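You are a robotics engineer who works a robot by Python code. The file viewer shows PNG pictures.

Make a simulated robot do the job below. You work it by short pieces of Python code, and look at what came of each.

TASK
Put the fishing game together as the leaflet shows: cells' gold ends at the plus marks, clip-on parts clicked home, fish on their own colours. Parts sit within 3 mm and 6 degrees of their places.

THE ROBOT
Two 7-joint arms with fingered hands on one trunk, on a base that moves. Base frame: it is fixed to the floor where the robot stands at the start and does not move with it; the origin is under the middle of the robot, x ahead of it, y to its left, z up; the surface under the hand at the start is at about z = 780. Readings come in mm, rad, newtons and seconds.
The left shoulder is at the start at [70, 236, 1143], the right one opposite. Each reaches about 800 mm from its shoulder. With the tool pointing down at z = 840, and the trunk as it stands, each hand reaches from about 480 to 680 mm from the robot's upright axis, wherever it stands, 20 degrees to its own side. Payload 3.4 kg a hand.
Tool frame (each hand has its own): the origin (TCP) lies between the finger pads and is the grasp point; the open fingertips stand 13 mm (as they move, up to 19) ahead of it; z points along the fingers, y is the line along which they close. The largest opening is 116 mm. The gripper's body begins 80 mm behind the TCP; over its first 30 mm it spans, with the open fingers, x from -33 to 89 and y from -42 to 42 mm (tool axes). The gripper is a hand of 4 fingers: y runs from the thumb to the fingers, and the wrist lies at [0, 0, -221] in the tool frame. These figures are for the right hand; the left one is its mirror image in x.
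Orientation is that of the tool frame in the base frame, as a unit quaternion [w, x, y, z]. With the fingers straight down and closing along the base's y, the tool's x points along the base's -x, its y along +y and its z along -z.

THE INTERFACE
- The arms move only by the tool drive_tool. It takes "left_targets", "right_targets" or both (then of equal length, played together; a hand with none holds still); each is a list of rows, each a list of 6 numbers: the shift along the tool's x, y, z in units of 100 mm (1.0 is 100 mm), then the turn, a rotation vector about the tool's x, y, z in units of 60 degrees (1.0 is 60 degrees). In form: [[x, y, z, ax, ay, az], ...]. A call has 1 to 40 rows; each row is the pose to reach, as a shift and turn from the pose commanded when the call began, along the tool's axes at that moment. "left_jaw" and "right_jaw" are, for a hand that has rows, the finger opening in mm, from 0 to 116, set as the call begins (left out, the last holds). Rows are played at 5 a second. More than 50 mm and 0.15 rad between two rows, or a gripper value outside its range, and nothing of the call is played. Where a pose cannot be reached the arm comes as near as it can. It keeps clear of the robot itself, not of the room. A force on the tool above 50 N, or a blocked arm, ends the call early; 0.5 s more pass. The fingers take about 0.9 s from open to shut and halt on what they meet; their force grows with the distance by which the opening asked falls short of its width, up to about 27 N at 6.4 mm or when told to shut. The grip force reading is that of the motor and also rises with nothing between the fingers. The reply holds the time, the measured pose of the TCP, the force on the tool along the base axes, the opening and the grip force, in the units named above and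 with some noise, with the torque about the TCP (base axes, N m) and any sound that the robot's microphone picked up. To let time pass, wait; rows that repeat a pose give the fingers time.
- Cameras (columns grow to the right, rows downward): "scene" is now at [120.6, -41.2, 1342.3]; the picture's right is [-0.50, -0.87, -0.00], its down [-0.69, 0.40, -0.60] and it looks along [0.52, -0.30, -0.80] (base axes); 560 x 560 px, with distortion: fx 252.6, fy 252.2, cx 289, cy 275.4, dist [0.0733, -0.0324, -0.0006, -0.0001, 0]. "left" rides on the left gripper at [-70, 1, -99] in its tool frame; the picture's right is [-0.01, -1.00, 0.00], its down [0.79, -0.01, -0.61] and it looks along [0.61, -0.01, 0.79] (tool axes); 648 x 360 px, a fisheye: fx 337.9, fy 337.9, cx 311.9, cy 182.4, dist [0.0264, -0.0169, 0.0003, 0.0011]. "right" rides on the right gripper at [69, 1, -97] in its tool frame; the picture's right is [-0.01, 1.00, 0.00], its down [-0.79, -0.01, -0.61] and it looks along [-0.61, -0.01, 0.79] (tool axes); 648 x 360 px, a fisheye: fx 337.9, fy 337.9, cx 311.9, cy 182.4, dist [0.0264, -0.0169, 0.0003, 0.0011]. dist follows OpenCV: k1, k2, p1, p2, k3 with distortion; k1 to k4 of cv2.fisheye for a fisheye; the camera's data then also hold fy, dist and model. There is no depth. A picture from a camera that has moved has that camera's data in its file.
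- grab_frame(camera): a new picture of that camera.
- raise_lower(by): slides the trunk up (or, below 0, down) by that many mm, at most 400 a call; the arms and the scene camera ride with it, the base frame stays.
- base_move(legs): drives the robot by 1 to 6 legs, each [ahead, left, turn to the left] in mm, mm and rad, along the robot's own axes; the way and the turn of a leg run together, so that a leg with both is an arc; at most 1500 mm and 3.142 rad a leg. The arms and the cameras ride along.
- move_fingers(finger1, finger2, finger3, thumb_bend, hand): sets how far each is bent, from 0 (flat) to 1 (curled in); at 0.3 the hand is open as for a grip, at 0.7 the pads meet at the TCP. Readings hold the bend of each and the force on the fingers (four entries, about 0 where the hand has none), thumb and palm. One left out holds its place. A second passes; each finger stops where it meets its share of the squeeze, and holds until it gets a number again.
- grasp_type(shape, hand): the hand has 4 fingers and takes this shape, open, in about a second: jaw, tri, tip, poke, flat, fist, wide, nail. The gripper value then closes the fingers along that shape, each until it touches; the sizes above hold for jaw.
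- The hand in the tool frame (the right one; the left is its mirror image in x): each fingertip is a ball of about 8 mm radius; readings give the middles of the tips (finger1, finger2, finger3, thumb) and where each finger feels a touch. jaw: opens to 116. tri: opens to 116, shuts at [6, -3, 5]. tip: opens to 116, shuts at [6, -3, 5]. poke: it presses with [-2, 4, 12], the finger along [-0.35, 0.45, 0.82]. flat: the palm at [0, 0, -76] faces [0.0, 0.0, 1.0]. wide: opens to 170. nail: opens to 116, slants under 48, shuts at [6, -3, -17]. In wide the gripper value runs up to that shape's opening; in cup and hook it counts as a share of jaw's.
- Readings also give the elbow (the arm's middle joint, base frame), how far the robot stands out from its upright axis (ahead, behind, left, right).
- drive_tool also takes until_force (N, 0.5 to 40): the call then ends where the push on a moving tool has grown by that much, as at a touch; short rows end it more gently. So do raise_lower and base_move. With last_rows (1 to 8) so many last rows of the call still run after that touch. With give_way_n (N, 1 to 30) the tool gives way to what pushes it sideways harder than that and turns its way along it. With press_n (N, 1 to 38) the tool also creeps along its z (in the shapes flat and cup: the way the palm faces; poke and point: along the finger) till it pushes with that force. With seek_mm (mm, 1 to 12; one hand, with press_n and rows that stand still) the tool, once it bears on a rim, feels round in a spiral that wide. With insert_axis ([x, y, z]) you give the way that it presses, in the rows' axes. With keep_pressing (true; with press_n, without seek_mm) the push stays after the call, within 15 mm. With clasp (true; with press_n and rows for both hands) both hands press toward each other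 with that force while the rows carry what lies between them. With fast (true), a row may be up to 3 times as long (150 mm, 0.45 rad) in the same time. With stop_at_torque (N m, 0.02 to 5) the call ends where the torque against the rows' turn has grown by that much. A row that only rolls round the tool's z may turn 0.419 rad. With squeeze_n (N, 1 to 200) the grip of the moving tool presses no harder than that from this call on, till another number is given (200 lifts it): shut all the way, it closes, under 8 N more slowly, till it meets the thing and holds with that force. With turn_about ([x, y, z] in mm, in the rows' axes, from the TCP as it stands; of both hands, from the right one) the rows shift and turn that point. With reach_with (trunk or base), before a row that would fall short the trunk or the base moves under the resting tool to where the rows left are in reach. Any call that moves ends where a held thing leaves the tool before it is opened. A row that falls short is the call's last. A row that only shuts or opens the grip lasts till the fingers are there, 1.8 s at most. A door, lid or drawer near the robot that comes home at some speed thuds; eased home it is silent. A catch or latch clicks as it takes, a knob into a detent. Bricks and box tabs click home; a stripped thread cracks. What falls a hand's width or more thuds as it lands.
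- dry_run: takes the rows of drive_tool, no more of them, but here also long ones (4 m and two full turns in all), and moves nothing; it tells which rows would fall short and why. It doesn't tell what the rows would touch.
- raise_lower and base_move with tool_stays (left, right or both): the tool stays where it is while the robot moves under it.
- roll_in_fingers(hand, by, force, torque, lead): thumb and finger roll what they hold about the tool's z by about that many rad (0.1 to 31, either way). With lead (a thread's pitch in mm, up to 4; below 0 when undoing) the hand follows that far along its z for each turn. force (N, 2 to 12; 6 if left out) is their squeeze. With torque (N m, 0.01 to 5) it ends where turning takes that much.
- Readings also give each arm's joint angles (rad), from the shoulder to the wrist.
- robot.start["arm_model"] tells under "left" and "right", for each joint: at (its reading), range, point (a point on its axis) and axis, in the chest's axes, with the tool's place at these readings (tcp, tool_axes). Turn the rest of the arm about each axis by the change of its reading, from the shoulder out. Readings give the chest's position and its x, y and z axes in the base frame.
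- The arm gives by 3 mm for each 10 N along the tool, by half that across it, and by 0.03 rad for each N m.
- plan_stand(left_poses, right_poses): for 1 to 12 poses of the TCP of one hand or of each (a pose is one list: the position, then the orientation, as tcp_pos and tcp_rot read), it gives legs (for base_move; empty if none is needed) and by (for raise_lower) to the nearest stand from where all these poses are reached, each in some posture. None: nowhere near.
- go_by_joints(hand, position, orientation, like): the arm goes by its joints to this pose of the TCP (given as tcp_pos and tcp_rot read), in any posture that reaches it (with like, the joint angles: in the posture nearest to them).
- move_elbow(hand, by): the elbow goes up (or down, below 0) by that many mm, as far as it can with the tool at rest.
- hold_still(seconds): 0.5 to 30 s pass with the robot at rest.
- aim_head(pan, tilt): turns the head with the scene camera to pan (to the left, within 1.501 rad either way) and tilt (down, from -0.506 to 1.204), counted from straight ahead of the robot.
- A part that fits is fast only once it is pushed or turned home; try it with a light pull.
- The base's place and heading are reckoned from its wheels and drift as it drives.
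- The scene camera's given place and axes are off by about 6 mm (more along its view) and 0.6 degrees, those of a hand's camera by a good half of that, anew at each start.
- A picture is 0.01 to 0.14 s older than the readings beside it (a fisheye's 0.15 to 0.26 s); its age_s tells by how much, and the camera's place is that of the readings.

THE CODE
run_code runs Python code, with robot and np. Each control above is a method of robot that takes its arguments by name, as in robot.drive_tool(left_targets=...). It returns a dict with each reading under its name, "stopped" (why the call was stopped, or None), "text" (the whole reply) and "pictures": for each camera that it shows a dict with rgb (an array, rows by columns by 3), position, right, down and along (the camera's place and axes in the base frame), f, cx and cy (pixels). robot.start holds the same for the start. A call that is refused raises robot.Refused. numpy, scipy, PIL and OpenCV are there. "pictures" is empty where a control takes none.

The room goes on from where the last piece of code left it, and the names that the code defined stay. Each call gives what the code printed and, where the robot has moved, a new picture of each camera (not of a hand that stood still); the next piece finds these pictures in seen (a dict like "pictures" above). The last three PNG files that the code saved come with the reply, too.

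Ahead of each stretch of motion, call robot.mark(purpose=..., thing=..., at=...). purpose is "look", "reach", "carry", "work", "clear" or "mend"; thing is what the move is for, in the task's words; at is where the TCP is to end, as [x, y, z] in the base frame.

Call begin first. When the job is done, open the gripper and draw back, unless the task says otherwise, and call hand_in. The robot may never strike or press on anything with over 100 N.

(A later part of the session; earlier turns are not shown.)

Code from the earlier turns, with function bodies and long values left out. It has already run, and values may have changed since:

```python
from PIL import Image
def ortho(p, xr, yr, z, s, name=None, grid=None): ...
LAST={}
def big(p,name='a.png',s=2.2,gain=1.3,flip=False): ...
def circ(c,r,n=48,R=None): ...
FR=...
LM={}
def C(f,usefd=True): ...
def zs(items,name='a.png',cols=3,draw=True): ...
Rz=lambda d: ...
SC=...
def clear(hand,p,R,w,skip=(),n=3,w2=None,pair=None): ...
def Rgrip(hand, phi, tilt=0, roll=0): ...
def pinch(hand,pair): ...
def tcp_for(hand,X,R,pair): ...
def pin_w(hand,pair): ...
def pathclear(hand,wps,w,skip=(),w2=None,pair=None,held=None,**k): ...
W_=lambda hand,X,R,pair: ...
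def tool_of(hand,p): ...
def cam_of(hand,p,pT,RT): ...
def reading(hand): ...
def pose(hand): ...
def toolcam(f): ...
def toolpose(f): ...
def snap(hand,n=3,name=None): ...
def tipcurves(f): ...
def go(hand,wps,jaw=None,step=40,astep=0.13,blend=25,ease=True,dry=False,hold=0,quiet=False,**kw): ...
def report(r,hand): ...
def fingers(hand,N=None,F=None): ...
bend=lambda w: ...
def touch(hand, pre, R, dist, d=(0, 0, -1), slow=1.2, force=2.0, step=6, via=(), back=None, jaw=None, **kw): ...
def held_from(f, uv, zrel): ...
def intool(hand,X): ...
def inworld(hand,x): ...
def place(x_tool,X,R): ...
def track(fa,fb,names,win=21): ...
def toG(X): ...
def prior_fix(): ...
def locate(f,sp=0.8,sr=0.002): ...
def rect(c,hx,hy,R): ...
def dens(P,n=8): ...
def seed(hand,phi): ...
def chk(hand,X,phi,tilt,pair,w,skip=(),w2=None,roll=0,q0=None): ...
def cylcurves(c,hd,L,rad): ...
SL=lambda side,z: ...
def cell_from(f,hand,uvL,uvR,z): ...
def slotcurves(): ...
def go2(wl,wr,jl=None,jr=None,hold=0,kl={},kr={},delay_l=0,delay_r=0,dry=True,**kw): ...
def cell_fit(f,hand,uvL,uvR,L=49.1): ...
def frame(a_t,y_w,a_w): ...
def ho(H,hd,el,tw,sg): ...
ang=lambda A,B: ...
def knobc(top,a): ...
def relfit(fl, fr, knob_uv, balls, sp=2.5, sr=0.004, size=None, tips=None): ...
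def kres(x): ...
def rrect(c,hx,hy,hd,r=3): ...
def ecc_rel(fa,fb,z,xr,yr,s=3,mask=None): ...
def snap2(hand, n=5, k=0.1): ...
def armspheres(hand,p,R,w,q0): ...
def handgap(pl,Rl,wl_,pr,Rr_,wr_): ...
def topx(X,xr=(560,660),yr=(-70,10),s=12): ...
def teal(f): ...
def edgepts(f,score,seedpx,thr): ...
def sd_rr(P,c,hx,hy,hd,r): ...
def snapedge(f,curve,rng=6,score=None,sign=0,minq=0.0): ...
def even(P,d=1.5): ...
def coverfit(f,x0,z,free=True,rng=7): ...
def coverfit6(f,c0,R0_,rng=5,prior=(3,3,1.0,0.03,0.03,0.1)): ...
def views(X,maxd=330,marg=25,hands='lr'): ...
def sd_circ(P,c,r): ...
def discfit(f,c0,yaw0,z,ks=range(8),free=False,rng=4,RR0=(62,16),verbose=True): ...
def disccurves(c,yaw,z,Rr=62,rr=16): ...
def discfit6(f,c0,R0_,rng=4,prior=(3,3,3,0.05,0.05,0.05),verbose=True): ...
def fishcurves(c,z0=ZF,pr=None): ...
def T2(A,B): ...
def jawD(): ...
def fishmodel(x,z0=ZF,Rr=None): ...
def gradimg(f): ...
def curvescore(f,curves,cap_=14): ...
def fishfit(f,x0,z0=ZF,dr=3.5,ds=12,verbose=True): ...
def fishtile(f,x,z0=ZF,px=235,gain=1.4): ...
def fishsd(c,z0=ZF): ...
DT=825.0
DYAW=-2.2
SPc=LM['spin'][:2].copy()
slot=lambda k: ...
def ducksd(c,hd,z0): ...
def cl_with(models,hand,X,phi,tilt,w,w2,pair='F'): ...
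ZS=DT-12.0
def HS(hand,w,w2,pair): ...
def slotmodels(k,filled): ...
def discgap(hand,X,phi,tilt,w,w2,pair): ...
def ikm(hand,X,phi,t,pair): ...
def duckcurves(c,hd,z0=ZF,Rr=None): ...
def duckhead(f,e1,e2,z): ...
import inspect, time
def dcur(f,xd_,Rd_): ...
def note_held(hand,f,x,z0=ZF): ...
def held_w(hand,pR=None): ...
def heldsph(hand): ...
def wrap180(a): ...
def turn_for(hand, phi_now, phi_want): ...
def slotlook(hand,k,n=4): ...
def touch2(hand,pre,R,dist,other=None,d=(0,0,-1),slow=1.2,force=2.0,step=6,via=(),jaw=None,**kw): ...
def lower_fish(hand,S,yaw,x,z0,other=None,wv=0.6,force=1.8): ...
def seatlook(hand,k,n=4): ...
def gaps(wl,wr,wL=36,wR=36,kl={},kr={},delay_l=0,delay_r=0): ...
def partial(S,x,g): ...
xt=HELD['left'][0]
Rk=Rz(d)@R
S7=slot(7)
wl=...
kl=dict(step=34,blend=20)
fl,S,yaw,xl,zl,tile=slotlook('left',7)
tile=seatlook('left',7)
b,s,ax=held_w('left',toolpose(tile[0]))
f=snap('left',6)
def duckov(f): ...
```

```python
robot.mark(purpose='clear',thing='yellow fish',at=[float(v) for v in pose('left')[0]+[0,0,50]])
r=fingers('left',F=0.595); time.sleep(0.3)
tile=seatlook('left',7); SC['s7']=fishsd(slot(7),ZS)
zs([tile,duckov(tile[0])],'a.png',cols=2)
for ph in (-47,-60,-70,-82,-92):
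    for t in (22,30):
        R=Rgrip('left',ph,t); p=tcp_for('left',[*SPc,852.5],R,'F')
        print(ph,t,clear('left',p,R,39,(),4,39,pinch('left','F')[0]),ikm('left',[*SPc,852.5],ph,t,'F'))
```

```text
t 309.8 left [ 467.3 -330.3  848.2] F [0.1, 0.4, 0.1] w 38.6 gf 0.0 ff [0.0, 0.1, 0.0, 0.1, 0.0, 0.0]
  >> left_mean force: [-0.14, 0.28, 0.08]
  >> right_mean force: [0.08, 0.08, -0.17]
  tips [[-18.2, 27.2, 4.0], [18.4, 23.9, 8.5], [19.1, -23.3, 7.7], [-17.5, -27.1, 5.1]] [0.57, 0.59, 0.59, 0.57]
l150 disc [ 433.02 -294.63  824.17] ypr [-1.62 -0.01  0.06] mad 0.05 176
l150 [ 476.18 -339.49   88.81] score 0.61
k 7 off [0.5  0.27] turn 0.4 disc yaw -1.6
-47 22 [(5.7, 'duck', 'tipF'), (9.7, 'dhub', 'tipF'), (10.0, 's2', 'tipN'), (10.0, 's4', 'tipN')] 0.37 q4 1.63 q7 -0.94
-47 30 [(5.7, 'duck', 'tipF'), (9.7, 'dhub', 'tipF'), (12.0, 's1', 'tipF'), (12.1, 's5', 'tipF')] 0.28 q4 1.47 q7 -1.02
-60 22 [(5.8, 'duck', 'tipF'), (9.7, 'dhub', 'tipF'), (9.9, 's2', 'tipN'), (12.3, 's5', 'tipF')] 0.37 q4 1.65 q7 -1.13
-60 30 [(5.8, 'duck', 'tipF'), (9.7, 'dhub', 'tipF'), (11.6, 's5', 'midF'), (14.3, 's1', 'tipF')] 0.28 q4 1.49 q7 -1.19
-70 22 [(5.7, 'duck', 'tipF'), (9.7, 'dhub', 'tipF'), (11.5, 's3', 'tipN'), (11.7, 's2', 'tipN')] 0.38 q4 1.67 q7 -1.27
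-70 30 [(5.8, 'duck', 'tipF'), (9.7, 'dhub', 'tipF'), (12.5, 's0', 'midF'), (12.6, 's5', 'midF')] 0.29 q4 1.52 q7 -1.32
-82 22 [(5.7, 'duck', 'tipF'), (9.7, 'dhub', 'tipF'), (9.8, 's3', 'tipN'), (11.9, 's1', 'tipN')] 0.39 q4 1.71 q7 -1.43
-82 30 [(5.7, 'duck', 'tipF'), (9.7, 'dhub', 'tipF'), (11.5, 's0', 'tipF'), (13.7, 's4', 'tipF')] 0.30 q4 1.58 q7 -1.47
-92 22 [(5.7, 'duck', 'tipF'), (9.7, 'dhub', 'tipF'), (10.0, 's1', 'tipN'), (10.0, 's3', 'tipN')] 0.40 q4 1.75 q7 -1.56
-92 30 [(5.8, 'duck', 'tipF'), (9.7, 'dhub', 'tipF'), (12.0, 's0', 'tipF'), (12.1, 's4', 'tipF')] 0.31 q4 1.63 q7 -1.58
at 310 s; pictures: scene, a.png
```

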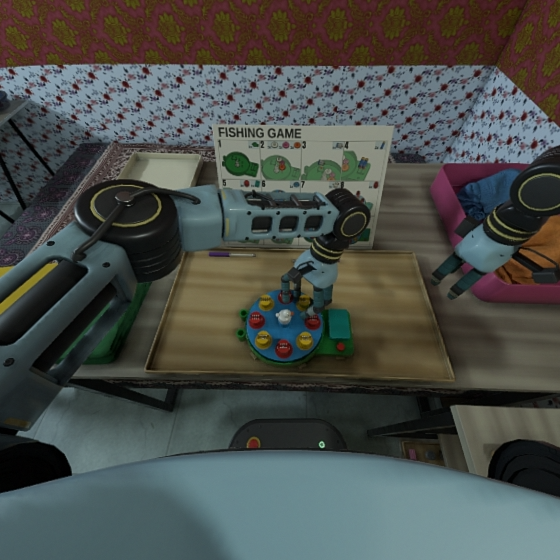

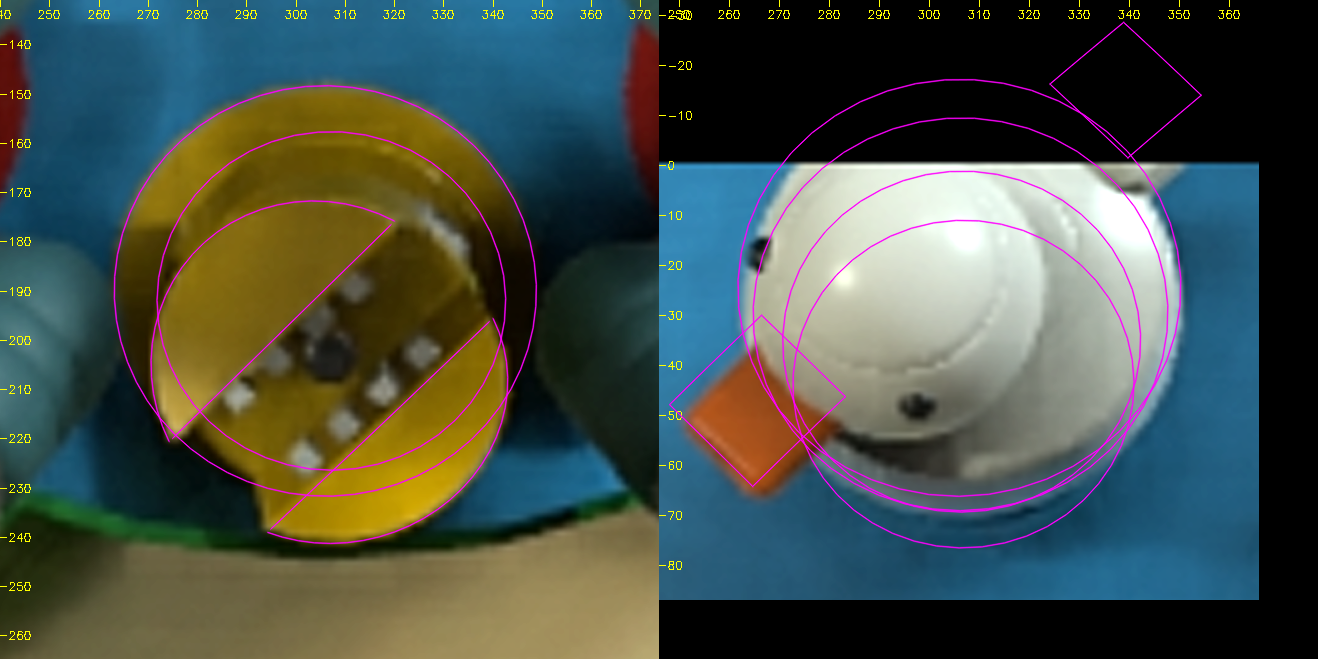

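```python
pl=pin_w('left','F'); R1=pose('left')[1]; Rd=Rgrip('left',-72,24)
wl=[W_('left',pl+[0,0,35],R1,'F'),W_('left',pl+[-8,8,58],R1,'F'),W_('left',[*SPc,895],Rd,'F'),W_('left',[*SPc,882],Rd,'F')]
print(pathclear('left',wl,38,w2=31,pair='F',step=25,blend=15))
robot.mark(purpose='mend',thing='duck',at=[float(v) for v in W_('left',[*SPc,852.5],Rd,'F')[0]])
r=go('left',wl,step=25,blend=15,hold=1); time.sleep(0.3)
f=snap('left',4); c,Rr=discfit6(f,np.r_[SPc,DT],Rz(-1.7)); print('pinch',pin_w('left','F'))
zs([duckov(f)],'a.png',cols=1)
```

```text
[(3.8, 's0', 'tipF', [467.0, -330.0, 855.0]), (5.1, 's6', 'tipF', [467.0, -330.0, 855.0]), (5.5, 's7', 'tipF', [467.0, -330.0, 855.0]), (8.9, 'duck', 'tipN', [467.0, -330.0, 867.0])]
t 311.9 left [ 430.4 -280.3  894.3] F [-0.1, -0.9, -0.6] w 38.6 gf 0.0 ff [0.0, 0.0, 0.0, 0.0, 0.0, 0.1]
  rows 9 err [ 1.04 -0.06  0.  ] [ 0.03 -0.38  0.22] q [1.662, 0.065, -1.812, 1.644, 1.766, -1.728, -1.264]
l151 disc [ 434.09 -294.33  823.73] ypr [-2.01  0.15 -0.03] mad 0.06 303
pinch [ 435.11 -295.04  882.78]
at 312 s; pictures: scene, left, a.png
```

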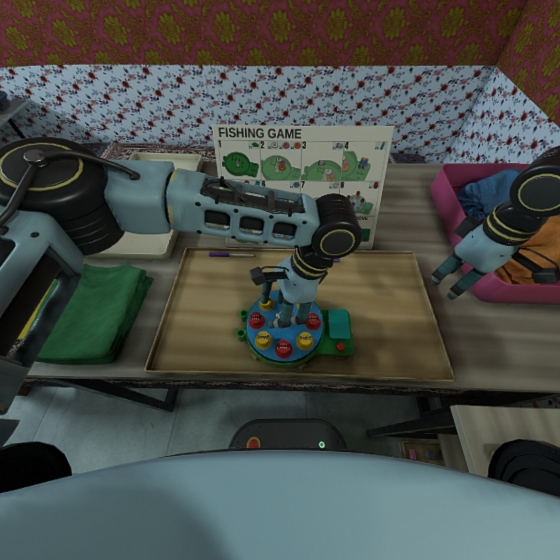

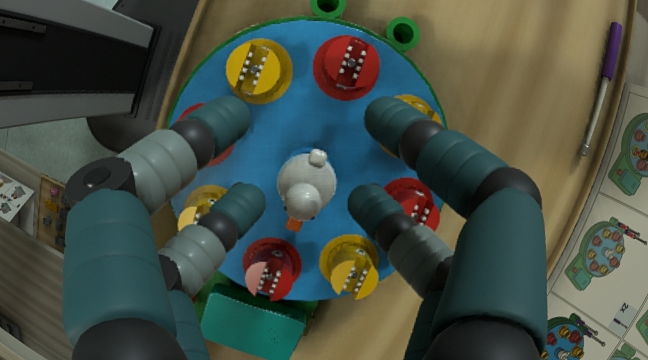

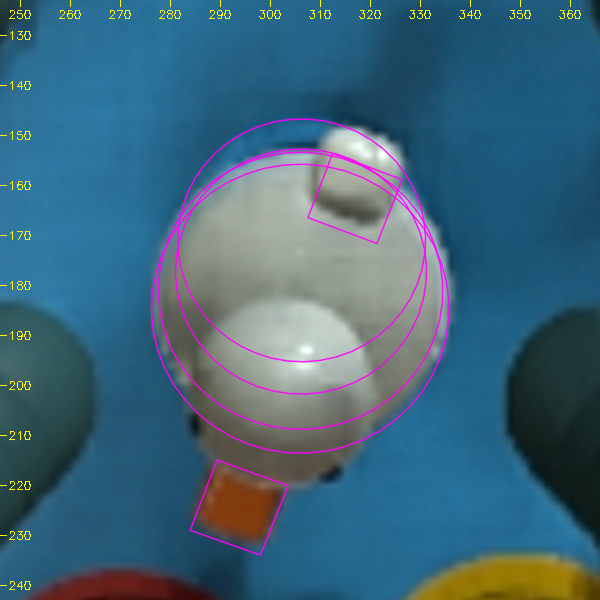

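```python
u=Rz(-72)@[1,0,0]; X=np.array([c[0]+0.3,c[1],0])+0.5*u
wl=[W_('left',[X[0],X[1],876],Rd,'F'),W_('left',[X[0],X[1],c[2]+16.3+11.3],Rd,'F')]
r=go('left',wl,jaw=40,step=8,blend=6,hold=1); time.sleep(0.3)
f=snap('left',4); c,Rr=discfit6(f,np.r_[SPc,DT],Rz(-1.7)); print('pinch',pin_w('left','F'),LAST['left_fingertips'])
zs([duckov(f)],'a.png',cols=1); fd0=f
```

```text
t 313.6 left [ 427.9 -280.7  863.6] F [0.8, -0.4, 0.1] w 39.4 gf 0.0 ff [0.1, 0.0, 0.0, 0.0, 0.1, 0.0]
  rows 7 err [-1.9  -0.47 -0.02] [ 0.03 -0.38  0.22] q [1.606, 0.052, -1.855, 1.623, 1.712, -1.684, -1.265]
l152 disc [ 434.18 -294.77  823.68] ypr [-1.73  0.2  -0.13] mad 0.06 290
pinch [ 434.32 -294.75  851.19] [[-18.8, 28.7, 3.9], [19.4, 28.6, 4.8], [19.0, -27.8, 4.6], [-18.6, -28.5, 5.1]]
at 314 s; pictures: scene, left, a.png
```

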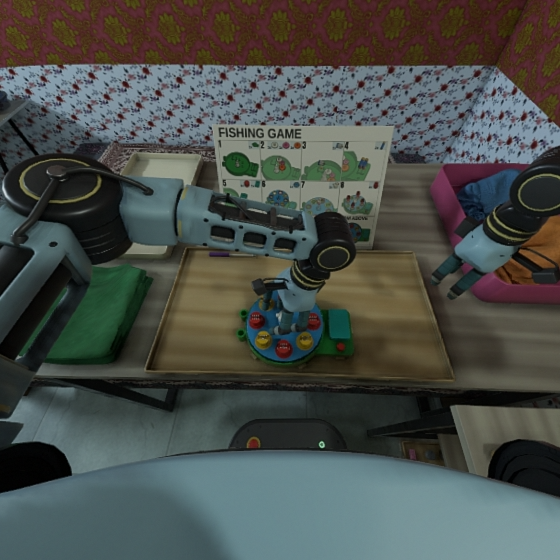

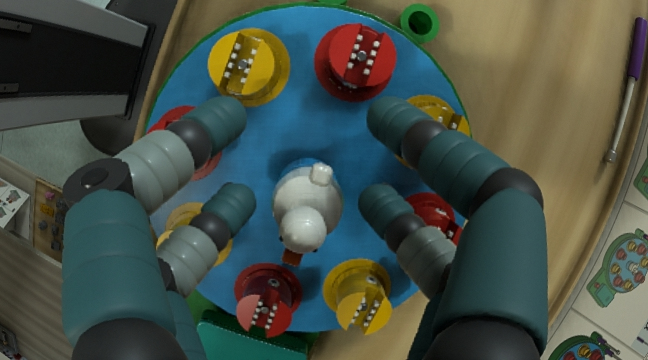

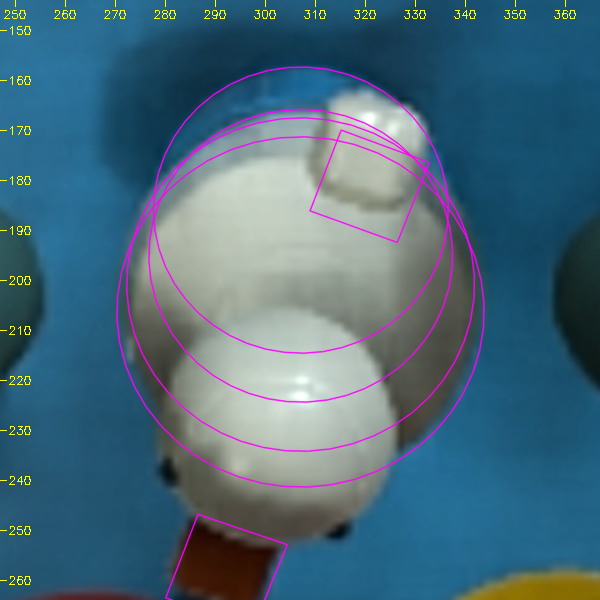

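```python
r=fingers('left',F=0.69)
f=snap2('left',4); fd1=f
p,R=pose('left'); pD0=p.copy(); RD0=R.copy()
if 'snap' not in r['text']:
    robot.mark(purpose='mend',thing='duck',at=[float(v) for v in p+[0,0,8]])
    r=touch('left',p,R,8,d=(0,0,1),slow=0.8,force=2.5)
    print(r['left_wrist_force']); time.sleep(0.3)
    f=snap2('left',4)
c,Rr=discfit6(f,np.r_[SPc,DT],Rz(-1.7))
zs([duckov(fd1),duckov(f)],'a.png',cols=2)
```

```text
t 314.7 left [ 428.  -281.2  864.1] F [-0.1, -2.6, 1.3] w 40.5 gf 5.0 ff [0.0, 5.5, 4.7, 0.0, 0.1, 0.0]
  >> left_mean force: [-0.03, -0.49, 0.89]
  >> left_touch: [-, [18.4, 14.5, 6.6], [18.0, -14.1, 6.2], -]
  >> right_mean force: [0.21, 0.06, 0.17]
  >> heard: snap
  tips [[-18.8, 28.7, 3.9], [18.7, 19.5, 6.9], [19.2, -19.6, 8.3], [-18.6, -28.5, 5.1]] [0.56, 0.61, 0.61, 0.56]
l153 disc [ 434.18 -294.2   823.93] ypr [-1.71  0.16 -0.09] mad 0.06 276
at 315 s; pictures: scene, a.png
```

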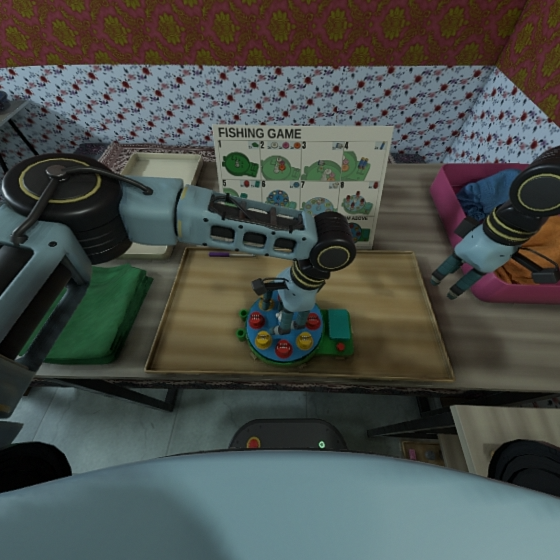

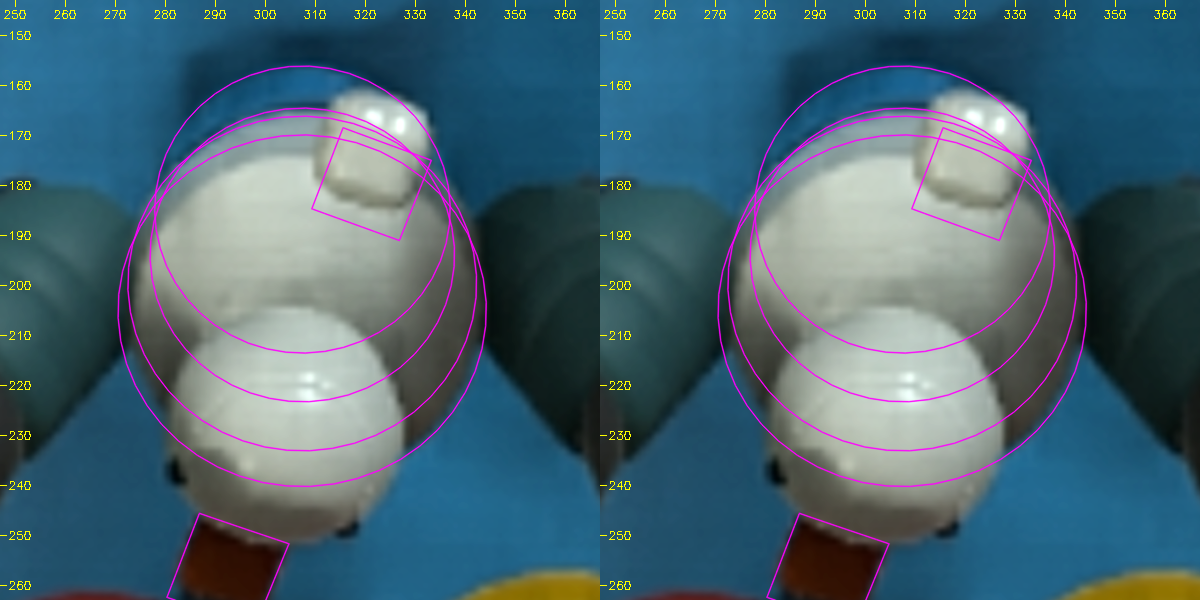

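```python
robot.mark(purpose='clear',thing='duck',at=[float(v) for v in pose('left')[0]+[0,0,50]])
r=fingers('left',F=0.57); time.sleep(0.3)
f=snap('left',5); c,Rr=discfit6(f,np.r_[SPc,DT],Rz(-1.7)); fd2=f
for k in (2,3,6,7):
    S=c+Rr@(62.1*(Rz(45*k)@[1,0,0])); yaw=np.degrees(np.arctan2(Rr[1,0],Rr[0,0])); x=fishfit(f,(S[0],S[1],yaw+90),S[2]-12,dr=2,verbose=False); print(k,x[:2]-S[:2],wrap180(x[2]-yaw-90))
zs([duckov(f)],'a.png',cols=1)
```

```text
t 315.8 left [ 427.9 -280.6  863.5] F [-0.4, -0.7, 0.1] w 40.5 gf 0.1 ff [0.0, 0.0, 0.0, 0.1, 0.1, 0.0]
  >> left_mean force: [-0.19, -0.31, 0.07]
  >> right_mean force: [-0.08, -0.26, -0.11]
  tips [[-18.8, 28.7, 3.9], [19.3, 28.6, 4.9], [18.1, -28.1, 5.0], [-18.6, -28.5, 5.1]] [0.56, 0.56, 0.56, 0.56]
l154 disc [ 434.32 -294.72  824.59] ypr [-1.69  0.07 -0.12] mad 0.05 286
2 [0.31 0.36] 1.4201822999189488
3 [ 0.62 -0.97] -0.5382938454932429
6 [-0.02  2.14] 0.28690901882445985
7 [-0.04  1.31] 0.0562511742345464
at 316 s; pictures: scene, a.png
```

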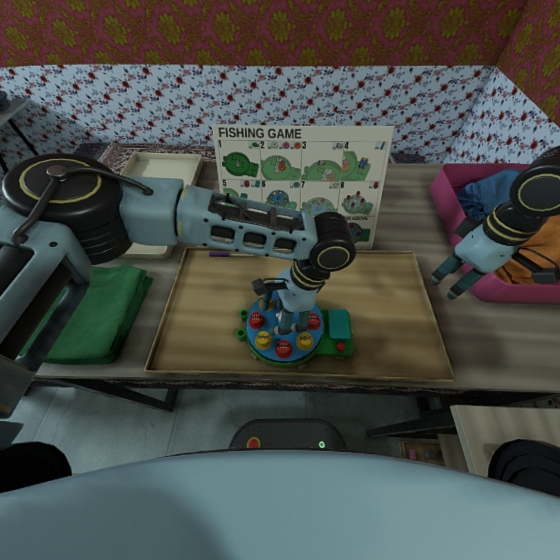

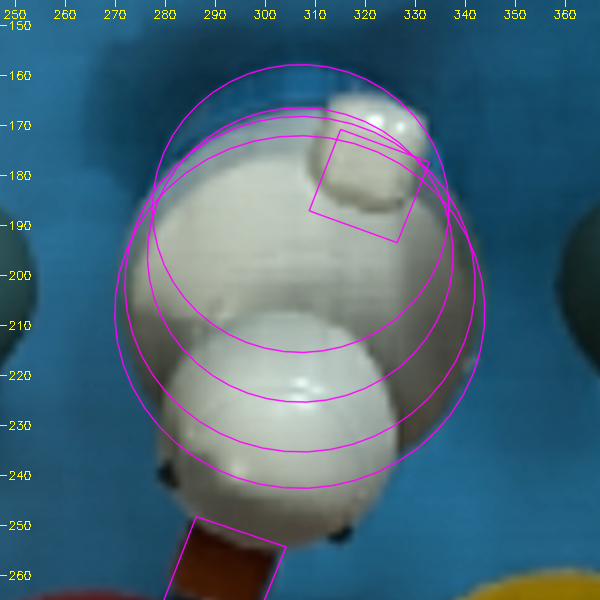

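```python
def rodcurves(a,b,rh=6,Lh=57,rs=2.6,rt=3.8,Lt=7,cam=None):
    a=np.array(a,float); b=np.array(b,float); L=np.linalg.norm(b-a); u=(b-a)/L
    e1=np.cross(u,[0,0,1.]) if abs(u[2])<0.9 else np.cross(u,[1.,0,0]); e1/=np.linalg.norm(e1); e2=np.cross(u,e1); t=np.linspace(0,2*np.pi,40)
    ring=lambda s,r:a+s*u+r*(np.cos(t)[:,None]*e1+np.sin(t)[:,None]*e2)
    out=[ring(0,rh),ring(Lh,rh),ring(L-Lt,rt),ring(L,rt)]
    if cam is not None:
        v=cam-a; v=v-(v@u)*u; D=np.linalg.norm(v); v/=D; n=np.cross(u,v)
        for s0,s1,r in ((0,Lh,rh),(Lh,L-Lt,rs),(L-Lt,L,rt)):
            for sg in (1,-1):
                o=r*(r/D*v+sg*np.sqrt(1-(r/D)**2)*n); out.append(a+o+np.linspace(s0,s1,20)[:,None]*u)
    return out
RA0=(np.array([656,-80,791.5]),np.array([652,-212,789.3])); RB0=(np.array([634,-447,791.5]),np.array([631,-314,789.3]))
def rodtile(f,ab,s,half=34,sc=6,**k):
    a,b=ab; X=a+(b-a)*s/np.linalg.norm(b-a); return (f,X,half,sc,dict(gain=1.4,curves=rodcurves(a,b,cam=C(f)['position'],**k)))
zs([rodtile('l132',RA0,0),rodtile('l132',RA0,57),rodtile('l132',RA0,130),rodtile('l144',RA0,0),rodtile('l145',RA0,130),rodtile('l152',RA0,0),rodtile('l152',RA0,57),rodtile('l152',RA0,130)],'a.png',cols=4)
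zs([rodtile('r104',RB0,0),rodtile('r104',RB0,57),rodtile('r114',RB0,0),rodtile('r114',RB0,130),rodtile('r126',RB0,57),rodtile('r126',RB0,130),rodtile('r108',RB0,0),rodtile('r108',RB0,130)],'b.png',cols=4)
hc=lambda n:[circ(LM[n],6.3),circ(LM[n],10.3)]
zs([(f,LM[n],36,6,dict(gain=1.5,curves=hc(n))) for f in ('l127','l130','l132','l151') for n in ('HF','HN')],'c.png',cols=4)
```

```text
at 316 s; pictures: a.png, b.png, c.png
```

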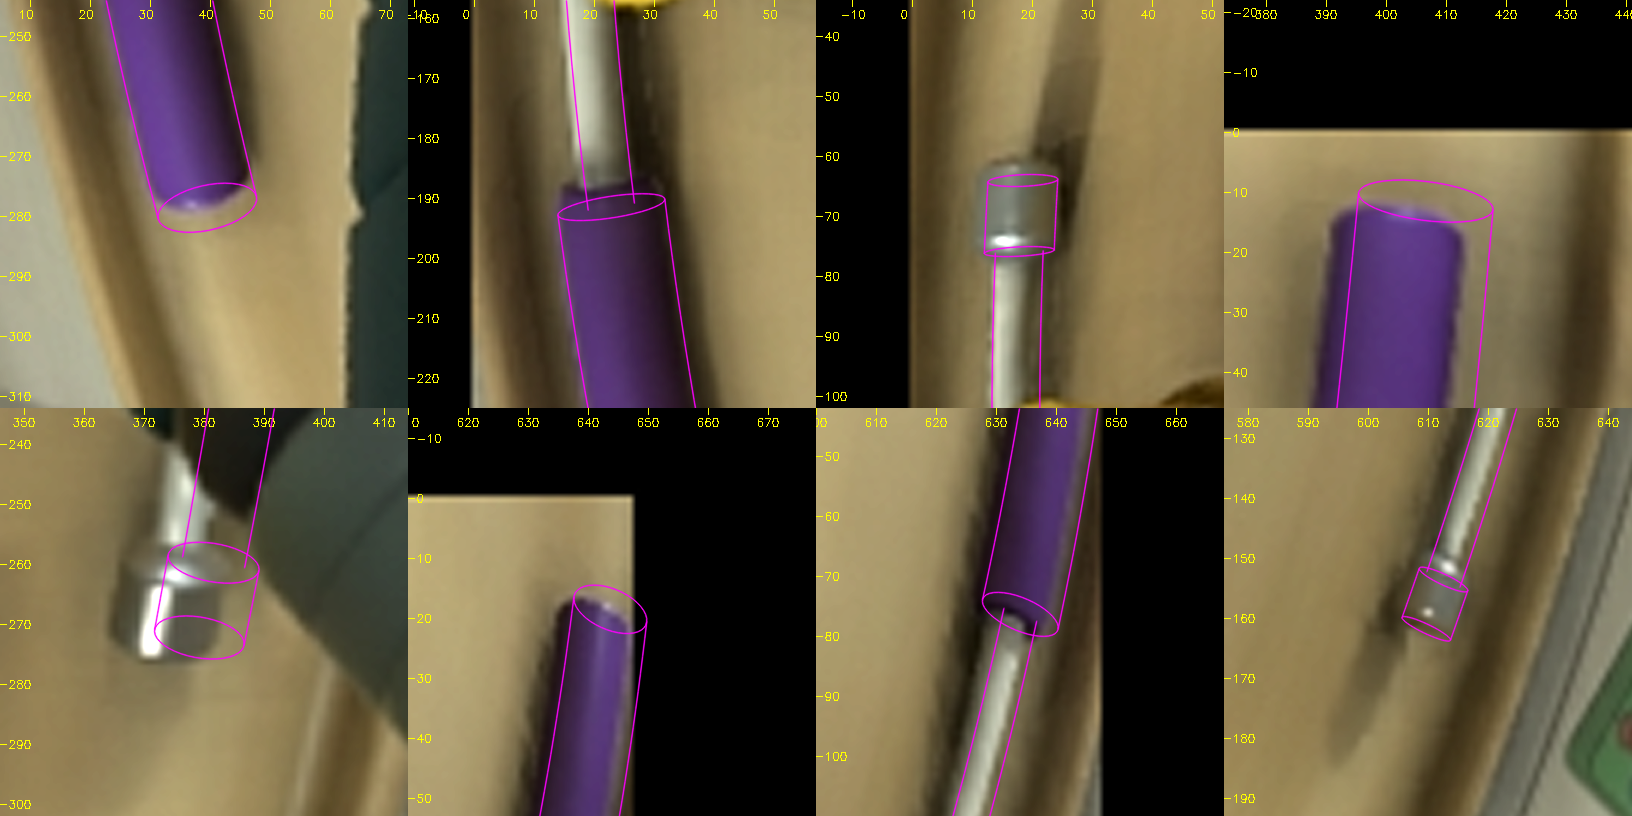

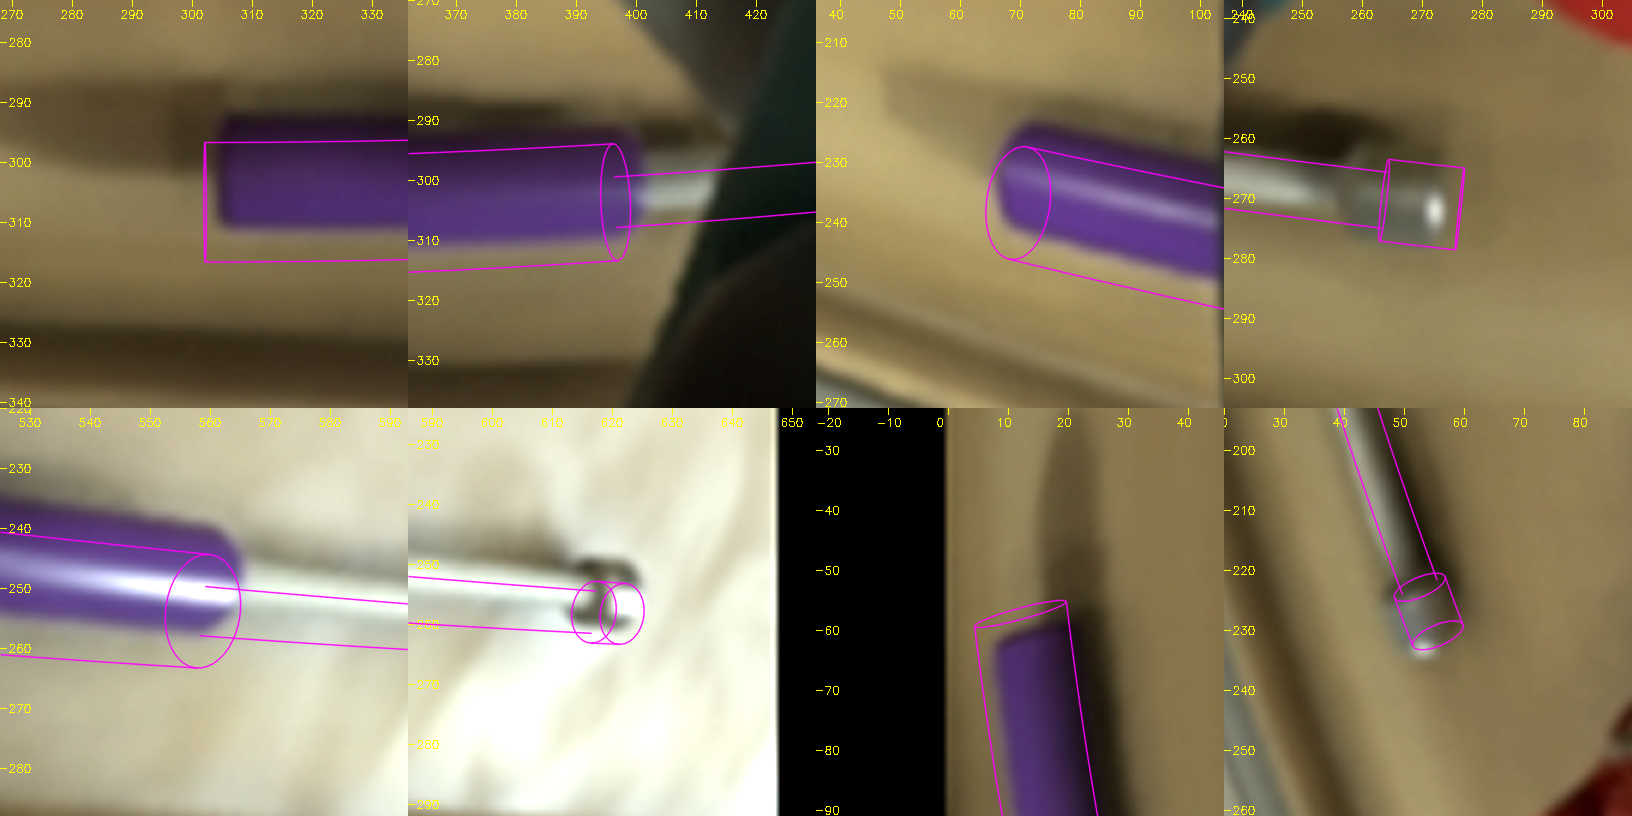

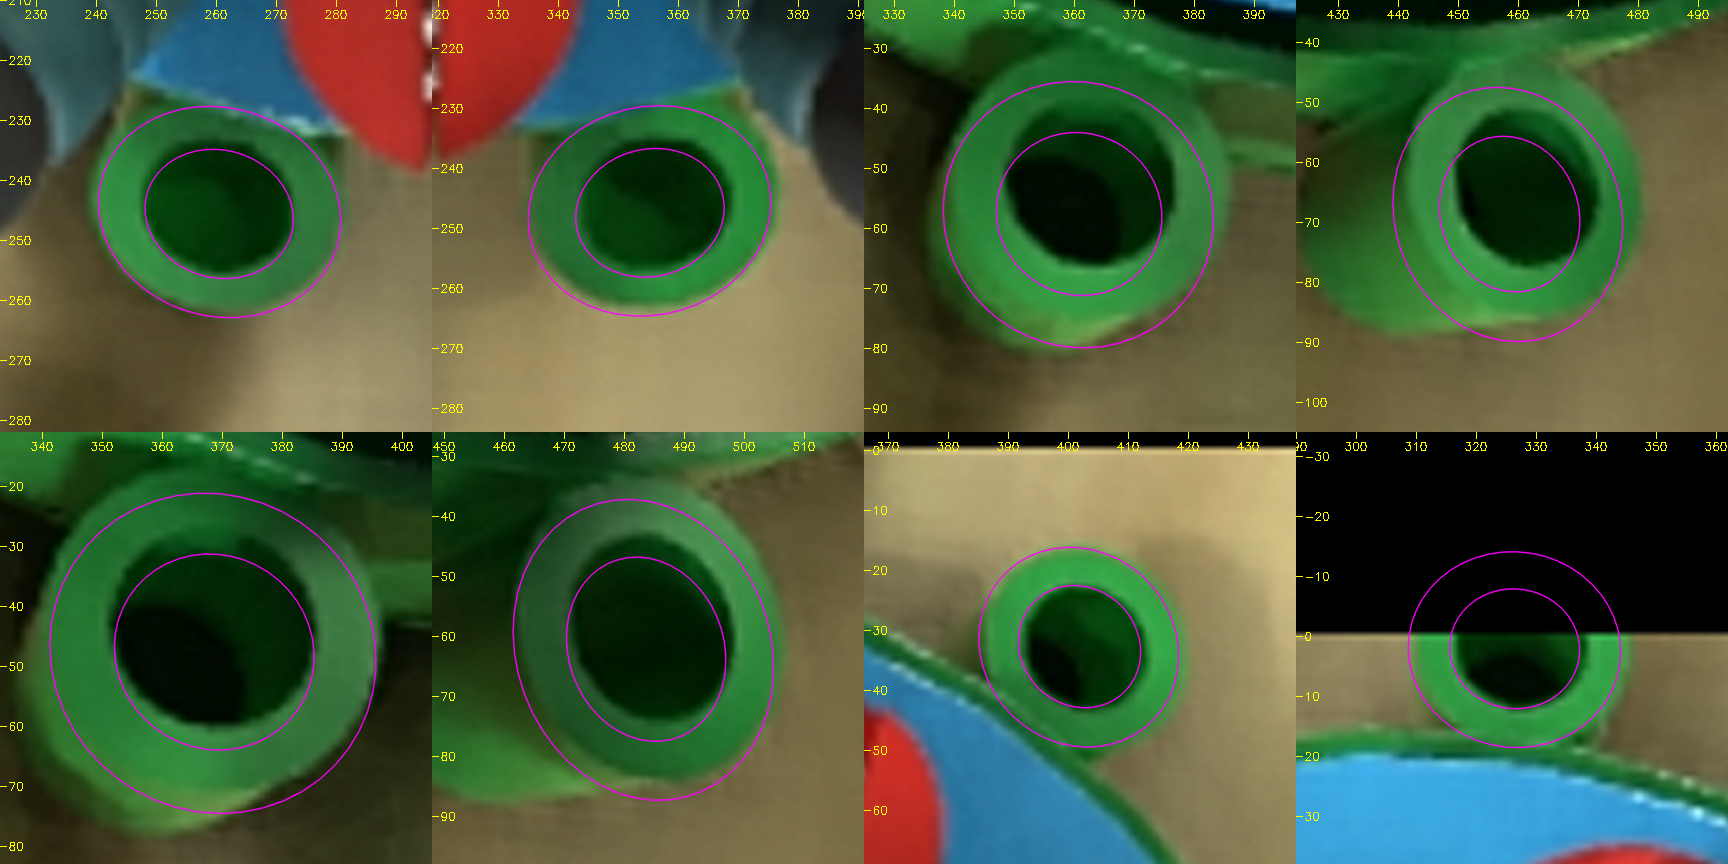

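```python
import linecache
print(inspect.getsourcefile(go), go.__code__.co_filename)
ks=[k for k in linecache.cache if not k.startswith('/')]; print(len(ks),ks[:3],ks[-3:])
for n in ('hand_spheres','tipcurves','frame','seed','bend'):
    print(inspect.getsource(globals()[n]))
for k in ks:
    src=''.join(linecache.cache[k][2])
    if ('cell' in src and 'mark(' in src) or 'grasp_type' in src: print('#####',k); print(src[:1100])
```

```text
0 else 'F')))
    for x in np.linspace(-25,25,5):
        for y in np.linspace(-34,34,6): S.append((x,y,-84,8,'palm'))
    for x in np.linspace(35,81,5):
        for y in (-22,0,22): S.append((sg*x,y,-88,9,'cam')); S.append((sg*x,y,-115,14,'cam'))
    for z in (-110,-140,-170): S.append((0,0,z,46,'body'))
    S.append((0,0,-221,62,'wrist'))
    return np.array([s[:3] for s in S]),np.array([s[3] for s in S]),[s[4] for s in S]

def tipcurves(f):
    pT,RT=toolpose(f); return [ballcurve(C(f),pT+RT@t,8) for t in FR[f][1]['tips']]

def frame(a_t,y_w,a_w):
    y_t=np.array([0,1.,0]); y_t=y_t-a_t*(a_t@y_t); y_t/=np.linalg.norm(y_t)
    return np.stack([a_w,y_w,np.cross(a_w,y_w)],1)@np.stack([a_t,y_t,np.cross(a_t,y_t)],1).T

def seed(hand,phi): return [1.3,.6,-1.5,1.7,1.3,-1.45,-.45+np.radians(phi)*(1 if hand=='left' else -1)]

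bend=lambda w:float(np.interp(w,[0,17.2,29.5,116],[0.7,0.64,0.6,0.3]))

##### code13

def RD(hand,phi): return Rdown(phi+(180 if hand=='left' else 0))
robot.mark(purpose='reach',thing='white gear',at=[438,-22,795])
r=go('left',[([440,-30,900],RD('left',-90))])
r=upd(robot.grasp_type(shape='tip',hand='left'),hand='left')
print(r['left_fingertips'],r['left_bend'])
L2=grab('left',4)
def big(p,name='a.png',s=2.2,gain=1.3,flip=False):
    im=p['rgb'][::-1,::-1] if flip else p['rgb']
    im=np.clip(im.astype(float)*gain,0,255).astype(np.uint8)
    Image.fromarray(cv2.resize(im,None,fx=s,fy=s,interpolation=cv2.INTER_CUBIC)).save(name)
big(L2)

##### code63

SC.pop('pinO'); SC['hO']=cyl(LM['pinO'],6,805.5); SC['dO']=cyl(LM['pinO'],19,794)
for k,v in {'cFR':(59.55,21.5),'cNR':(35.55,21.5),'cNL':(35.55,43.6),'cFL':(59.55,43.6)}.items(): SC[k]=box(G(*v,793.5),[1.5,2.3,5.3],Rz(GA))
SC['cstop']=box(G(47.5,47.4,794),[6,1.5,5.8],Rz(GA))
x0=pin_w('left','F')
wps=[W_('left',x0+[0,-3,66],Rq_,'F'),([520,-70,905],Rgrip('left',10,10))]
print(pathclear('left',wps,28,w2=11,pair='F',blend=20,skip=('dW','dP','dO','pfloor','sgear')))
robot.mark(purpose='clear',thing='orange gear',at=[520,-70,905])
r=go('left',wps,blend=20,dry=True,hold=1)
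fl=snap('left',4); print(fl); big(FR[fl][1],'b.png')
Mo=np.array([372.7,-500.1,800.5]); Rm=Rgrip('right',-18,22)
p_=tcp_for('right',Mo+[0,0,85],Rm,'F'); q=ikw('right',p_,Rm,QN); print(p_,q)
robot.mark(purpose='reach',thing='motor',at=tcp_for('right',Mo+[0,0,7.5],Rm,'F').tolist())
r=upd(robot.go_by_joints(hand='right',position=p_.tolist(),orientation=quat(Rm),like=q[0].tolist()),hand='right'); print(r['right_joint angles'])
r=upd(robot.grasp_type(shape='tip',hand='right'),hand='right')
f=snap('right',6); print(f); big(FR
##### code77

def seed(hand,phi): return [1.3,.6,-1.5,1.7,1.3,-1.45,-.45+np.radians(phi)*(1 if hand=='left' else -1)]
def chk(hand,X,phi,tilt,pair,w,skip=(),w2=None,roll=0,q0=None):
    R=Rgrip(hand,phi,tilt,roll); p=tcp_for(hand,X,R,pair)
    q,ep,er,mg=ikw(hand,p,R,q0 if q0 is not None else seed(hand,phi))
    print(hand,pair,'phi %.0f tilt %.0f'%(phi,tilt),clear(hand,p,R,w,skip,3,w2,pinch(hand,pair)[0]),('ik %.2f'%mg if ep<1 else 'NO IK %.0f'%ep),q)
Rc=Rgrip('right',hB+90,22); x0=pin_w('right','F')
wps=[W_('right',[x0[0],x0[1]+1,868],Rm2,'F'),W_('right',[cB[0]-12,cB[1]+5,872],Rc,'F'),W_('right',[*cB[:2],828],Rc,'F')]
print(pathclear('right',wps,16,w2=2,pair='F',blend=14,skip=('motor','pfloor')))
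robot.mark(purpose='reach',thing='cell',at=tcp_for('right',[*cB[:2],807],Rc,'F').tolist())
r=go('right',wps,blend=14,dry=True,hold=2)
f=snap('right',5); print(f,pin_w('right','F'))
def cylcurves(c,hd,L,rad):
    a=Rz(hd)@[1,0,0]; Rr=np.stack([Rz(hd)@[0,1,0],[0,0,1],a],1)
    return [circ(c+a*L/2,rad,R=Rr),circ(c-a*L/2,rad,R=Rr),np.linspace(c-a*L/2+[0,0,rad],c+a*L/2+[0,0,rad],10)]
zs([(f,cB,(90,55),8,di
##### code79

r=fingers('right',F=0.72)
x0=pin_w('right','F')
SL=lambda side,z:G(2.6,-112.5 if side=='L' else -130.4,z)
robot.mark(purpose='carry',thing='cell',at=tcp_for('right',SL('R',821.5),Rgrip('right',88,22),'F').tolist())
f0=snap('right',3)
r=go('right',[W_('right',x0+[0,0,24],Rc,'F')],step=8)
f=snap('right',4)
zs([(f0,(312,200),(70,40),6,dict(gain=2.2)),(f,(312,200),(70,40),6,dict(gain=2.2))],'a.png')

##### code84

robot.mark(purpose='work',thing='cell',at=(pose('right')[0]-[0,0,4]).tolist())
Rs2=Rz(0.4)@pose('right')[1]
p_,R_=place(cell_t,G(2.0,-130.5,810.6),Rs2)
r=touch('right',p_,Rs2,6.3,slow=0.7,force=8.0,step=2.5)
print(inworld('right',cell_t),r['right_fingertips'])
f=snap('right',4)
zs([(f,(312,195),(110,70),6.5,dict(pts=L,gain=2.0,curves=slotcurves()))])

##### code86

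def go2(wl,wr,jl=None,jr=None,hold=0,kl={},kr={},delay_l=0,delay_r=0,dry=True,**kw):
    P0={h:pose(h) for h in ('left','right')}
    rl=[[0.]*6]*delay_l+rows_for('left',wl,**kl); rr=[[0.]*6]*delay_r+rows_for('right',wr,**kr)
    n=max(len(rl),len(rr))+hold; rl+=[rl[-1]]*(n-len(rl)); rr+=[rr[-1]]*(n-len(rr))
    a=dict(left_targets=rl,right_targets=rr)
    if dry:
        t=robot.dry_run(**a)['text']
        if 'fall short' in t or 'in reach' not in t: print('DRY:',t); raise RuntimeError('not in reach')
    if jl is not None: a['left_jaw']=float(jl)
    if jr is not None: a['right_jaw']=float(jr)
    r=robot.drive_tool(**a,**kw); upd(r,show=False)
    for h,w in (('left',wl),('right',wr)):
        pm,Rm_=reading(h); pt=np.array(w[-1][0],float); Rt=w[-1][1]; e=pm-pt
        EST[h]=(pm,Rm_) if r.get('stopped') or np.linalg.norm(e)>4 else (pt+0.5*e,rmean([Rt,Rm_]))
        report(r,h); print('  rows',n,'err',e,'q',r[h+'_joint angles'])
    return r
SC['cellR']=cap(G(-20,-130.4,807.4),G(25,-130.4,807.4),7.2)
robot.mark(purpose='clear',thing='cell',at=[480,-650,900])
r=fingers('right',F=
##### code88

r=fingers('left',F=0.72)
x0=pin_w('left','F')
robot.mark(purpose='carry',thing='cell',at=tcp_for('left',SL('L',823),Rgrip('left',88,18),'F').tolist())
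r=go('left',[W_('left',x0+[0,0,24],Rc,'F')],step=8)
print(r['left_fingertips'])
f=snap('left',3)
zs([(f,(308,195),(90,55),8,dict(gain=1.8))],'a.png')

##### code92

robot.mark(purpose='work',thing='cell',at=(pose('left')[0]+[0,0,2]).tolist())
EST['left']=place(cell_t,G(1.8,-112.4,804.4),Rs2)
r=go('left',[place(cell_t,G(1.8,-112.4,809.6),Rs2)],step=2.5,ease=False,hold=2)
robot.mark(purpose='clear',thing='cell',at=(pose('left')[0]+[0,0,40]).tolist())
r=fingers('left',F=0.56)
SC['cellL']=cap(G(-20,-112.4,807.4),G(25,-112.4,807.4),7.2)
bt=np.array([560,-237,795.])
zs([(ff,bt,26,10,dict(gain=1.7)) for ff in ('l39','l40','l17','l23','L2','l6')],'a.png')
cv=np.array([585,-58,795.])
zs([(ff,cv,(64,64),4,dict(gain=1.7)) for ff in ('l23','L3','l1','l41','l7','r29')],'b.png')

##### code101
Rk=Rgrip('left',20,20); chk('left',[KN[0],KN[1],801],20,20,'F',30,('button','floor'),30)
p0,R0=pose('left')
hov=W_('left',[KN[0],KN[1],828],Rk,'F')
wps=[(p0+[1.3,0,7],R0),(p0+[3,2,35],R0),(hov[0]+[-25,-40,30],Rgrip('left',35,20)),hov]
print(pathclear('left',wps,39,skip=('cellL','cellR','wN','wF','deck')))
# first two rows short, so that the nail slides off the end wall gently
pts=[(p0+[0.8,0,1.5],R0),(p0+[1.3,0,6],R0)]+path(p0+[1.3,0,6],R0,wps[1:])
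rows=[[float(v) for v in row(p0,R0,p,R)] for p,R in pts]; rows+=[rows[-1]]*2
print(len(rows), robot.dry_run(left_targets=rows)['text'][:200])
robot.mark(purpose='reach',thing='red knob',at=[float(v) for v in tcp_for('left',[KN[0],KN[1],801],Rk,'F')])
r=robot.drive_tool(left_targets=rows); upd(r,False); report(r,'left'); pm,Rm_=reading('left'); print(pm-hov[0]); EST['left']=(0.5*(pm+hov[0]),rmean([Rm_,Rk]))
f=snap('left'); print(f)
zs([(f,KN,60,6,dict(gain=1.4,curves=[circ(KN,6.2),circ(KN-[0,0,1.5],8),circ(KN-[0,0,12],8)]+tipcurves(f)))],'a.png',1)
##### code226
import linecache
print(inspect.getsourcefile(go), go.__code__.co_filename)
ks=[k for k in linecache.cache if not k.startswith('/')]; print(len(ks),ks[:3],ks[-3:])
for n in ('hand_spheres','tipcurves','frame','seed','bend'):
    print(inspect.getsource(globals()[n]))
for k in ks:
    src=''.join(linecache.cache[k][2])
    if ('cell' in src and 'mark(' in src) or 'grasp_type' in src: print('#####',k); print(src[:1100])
at 316 s; pictures: none, as the robot has not moved
```

```python
for y in (-100,-125,-160,-400):
    xs=np.arange(640,720,0.25); 
    P=np.c_[xs,np.full(len(xs),y),np.full(len(xs),792)]; d=SC['wallF'](P); print(y,'wall',xs[d<=0][[0,-1]],end=' ')
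    P=np.c_[xs,np.full(len(xs),y),np.full(len(xs),820)]; d=SC['leaflet'](P); print('leaflet at z820',xs[d.argmin()],d.min().round(1))
im1=ortho(C('l145'),(620,720),(-230,-70),798,6,grid=10); im2=ortho(C('l144'),(620,720),(-230,-70),798,6,grid=10)
Image.fromarray(np.clip(np.hstack([im1,im2]).astype(float)*1.3,0,255).astype(np.uint8)).save('a.png')
im1=ortho(C('r104'),(600,700),(-470,-310),798,6,grid=10); im2=ortho(C('r114'),(600,700),(-470,-310),798,6,grid=10)
Image.fromarray(np.clip(np.hstack([im1,im2]).astype(float)*1.6,0,255).astype(np.uint8)).save('b.png')
print(C('l145')['position'],C('l144')['position'],C('r104')['position'],C('r114')['position'])
```

```text
-100 wall [673.25 678.  ] leaflet at z820 705.5 18.0
-125 wall [672.5  677.25] leaflet at z820 708.75 -3.0
-160 wall [671.5  676.25] leaflet at z820 708.75 -3.0
-400 wall [664.75 669.5 ] leaflet at z820 708.75 -3.0
[ 612.31 -136.03  938.63] [ 609.98 -137.94  966.37] [ 495.14 -443.68  942.85] [ 523.06 -308.77  943.71]
at 316 s; pictures: a.png, b.png
```

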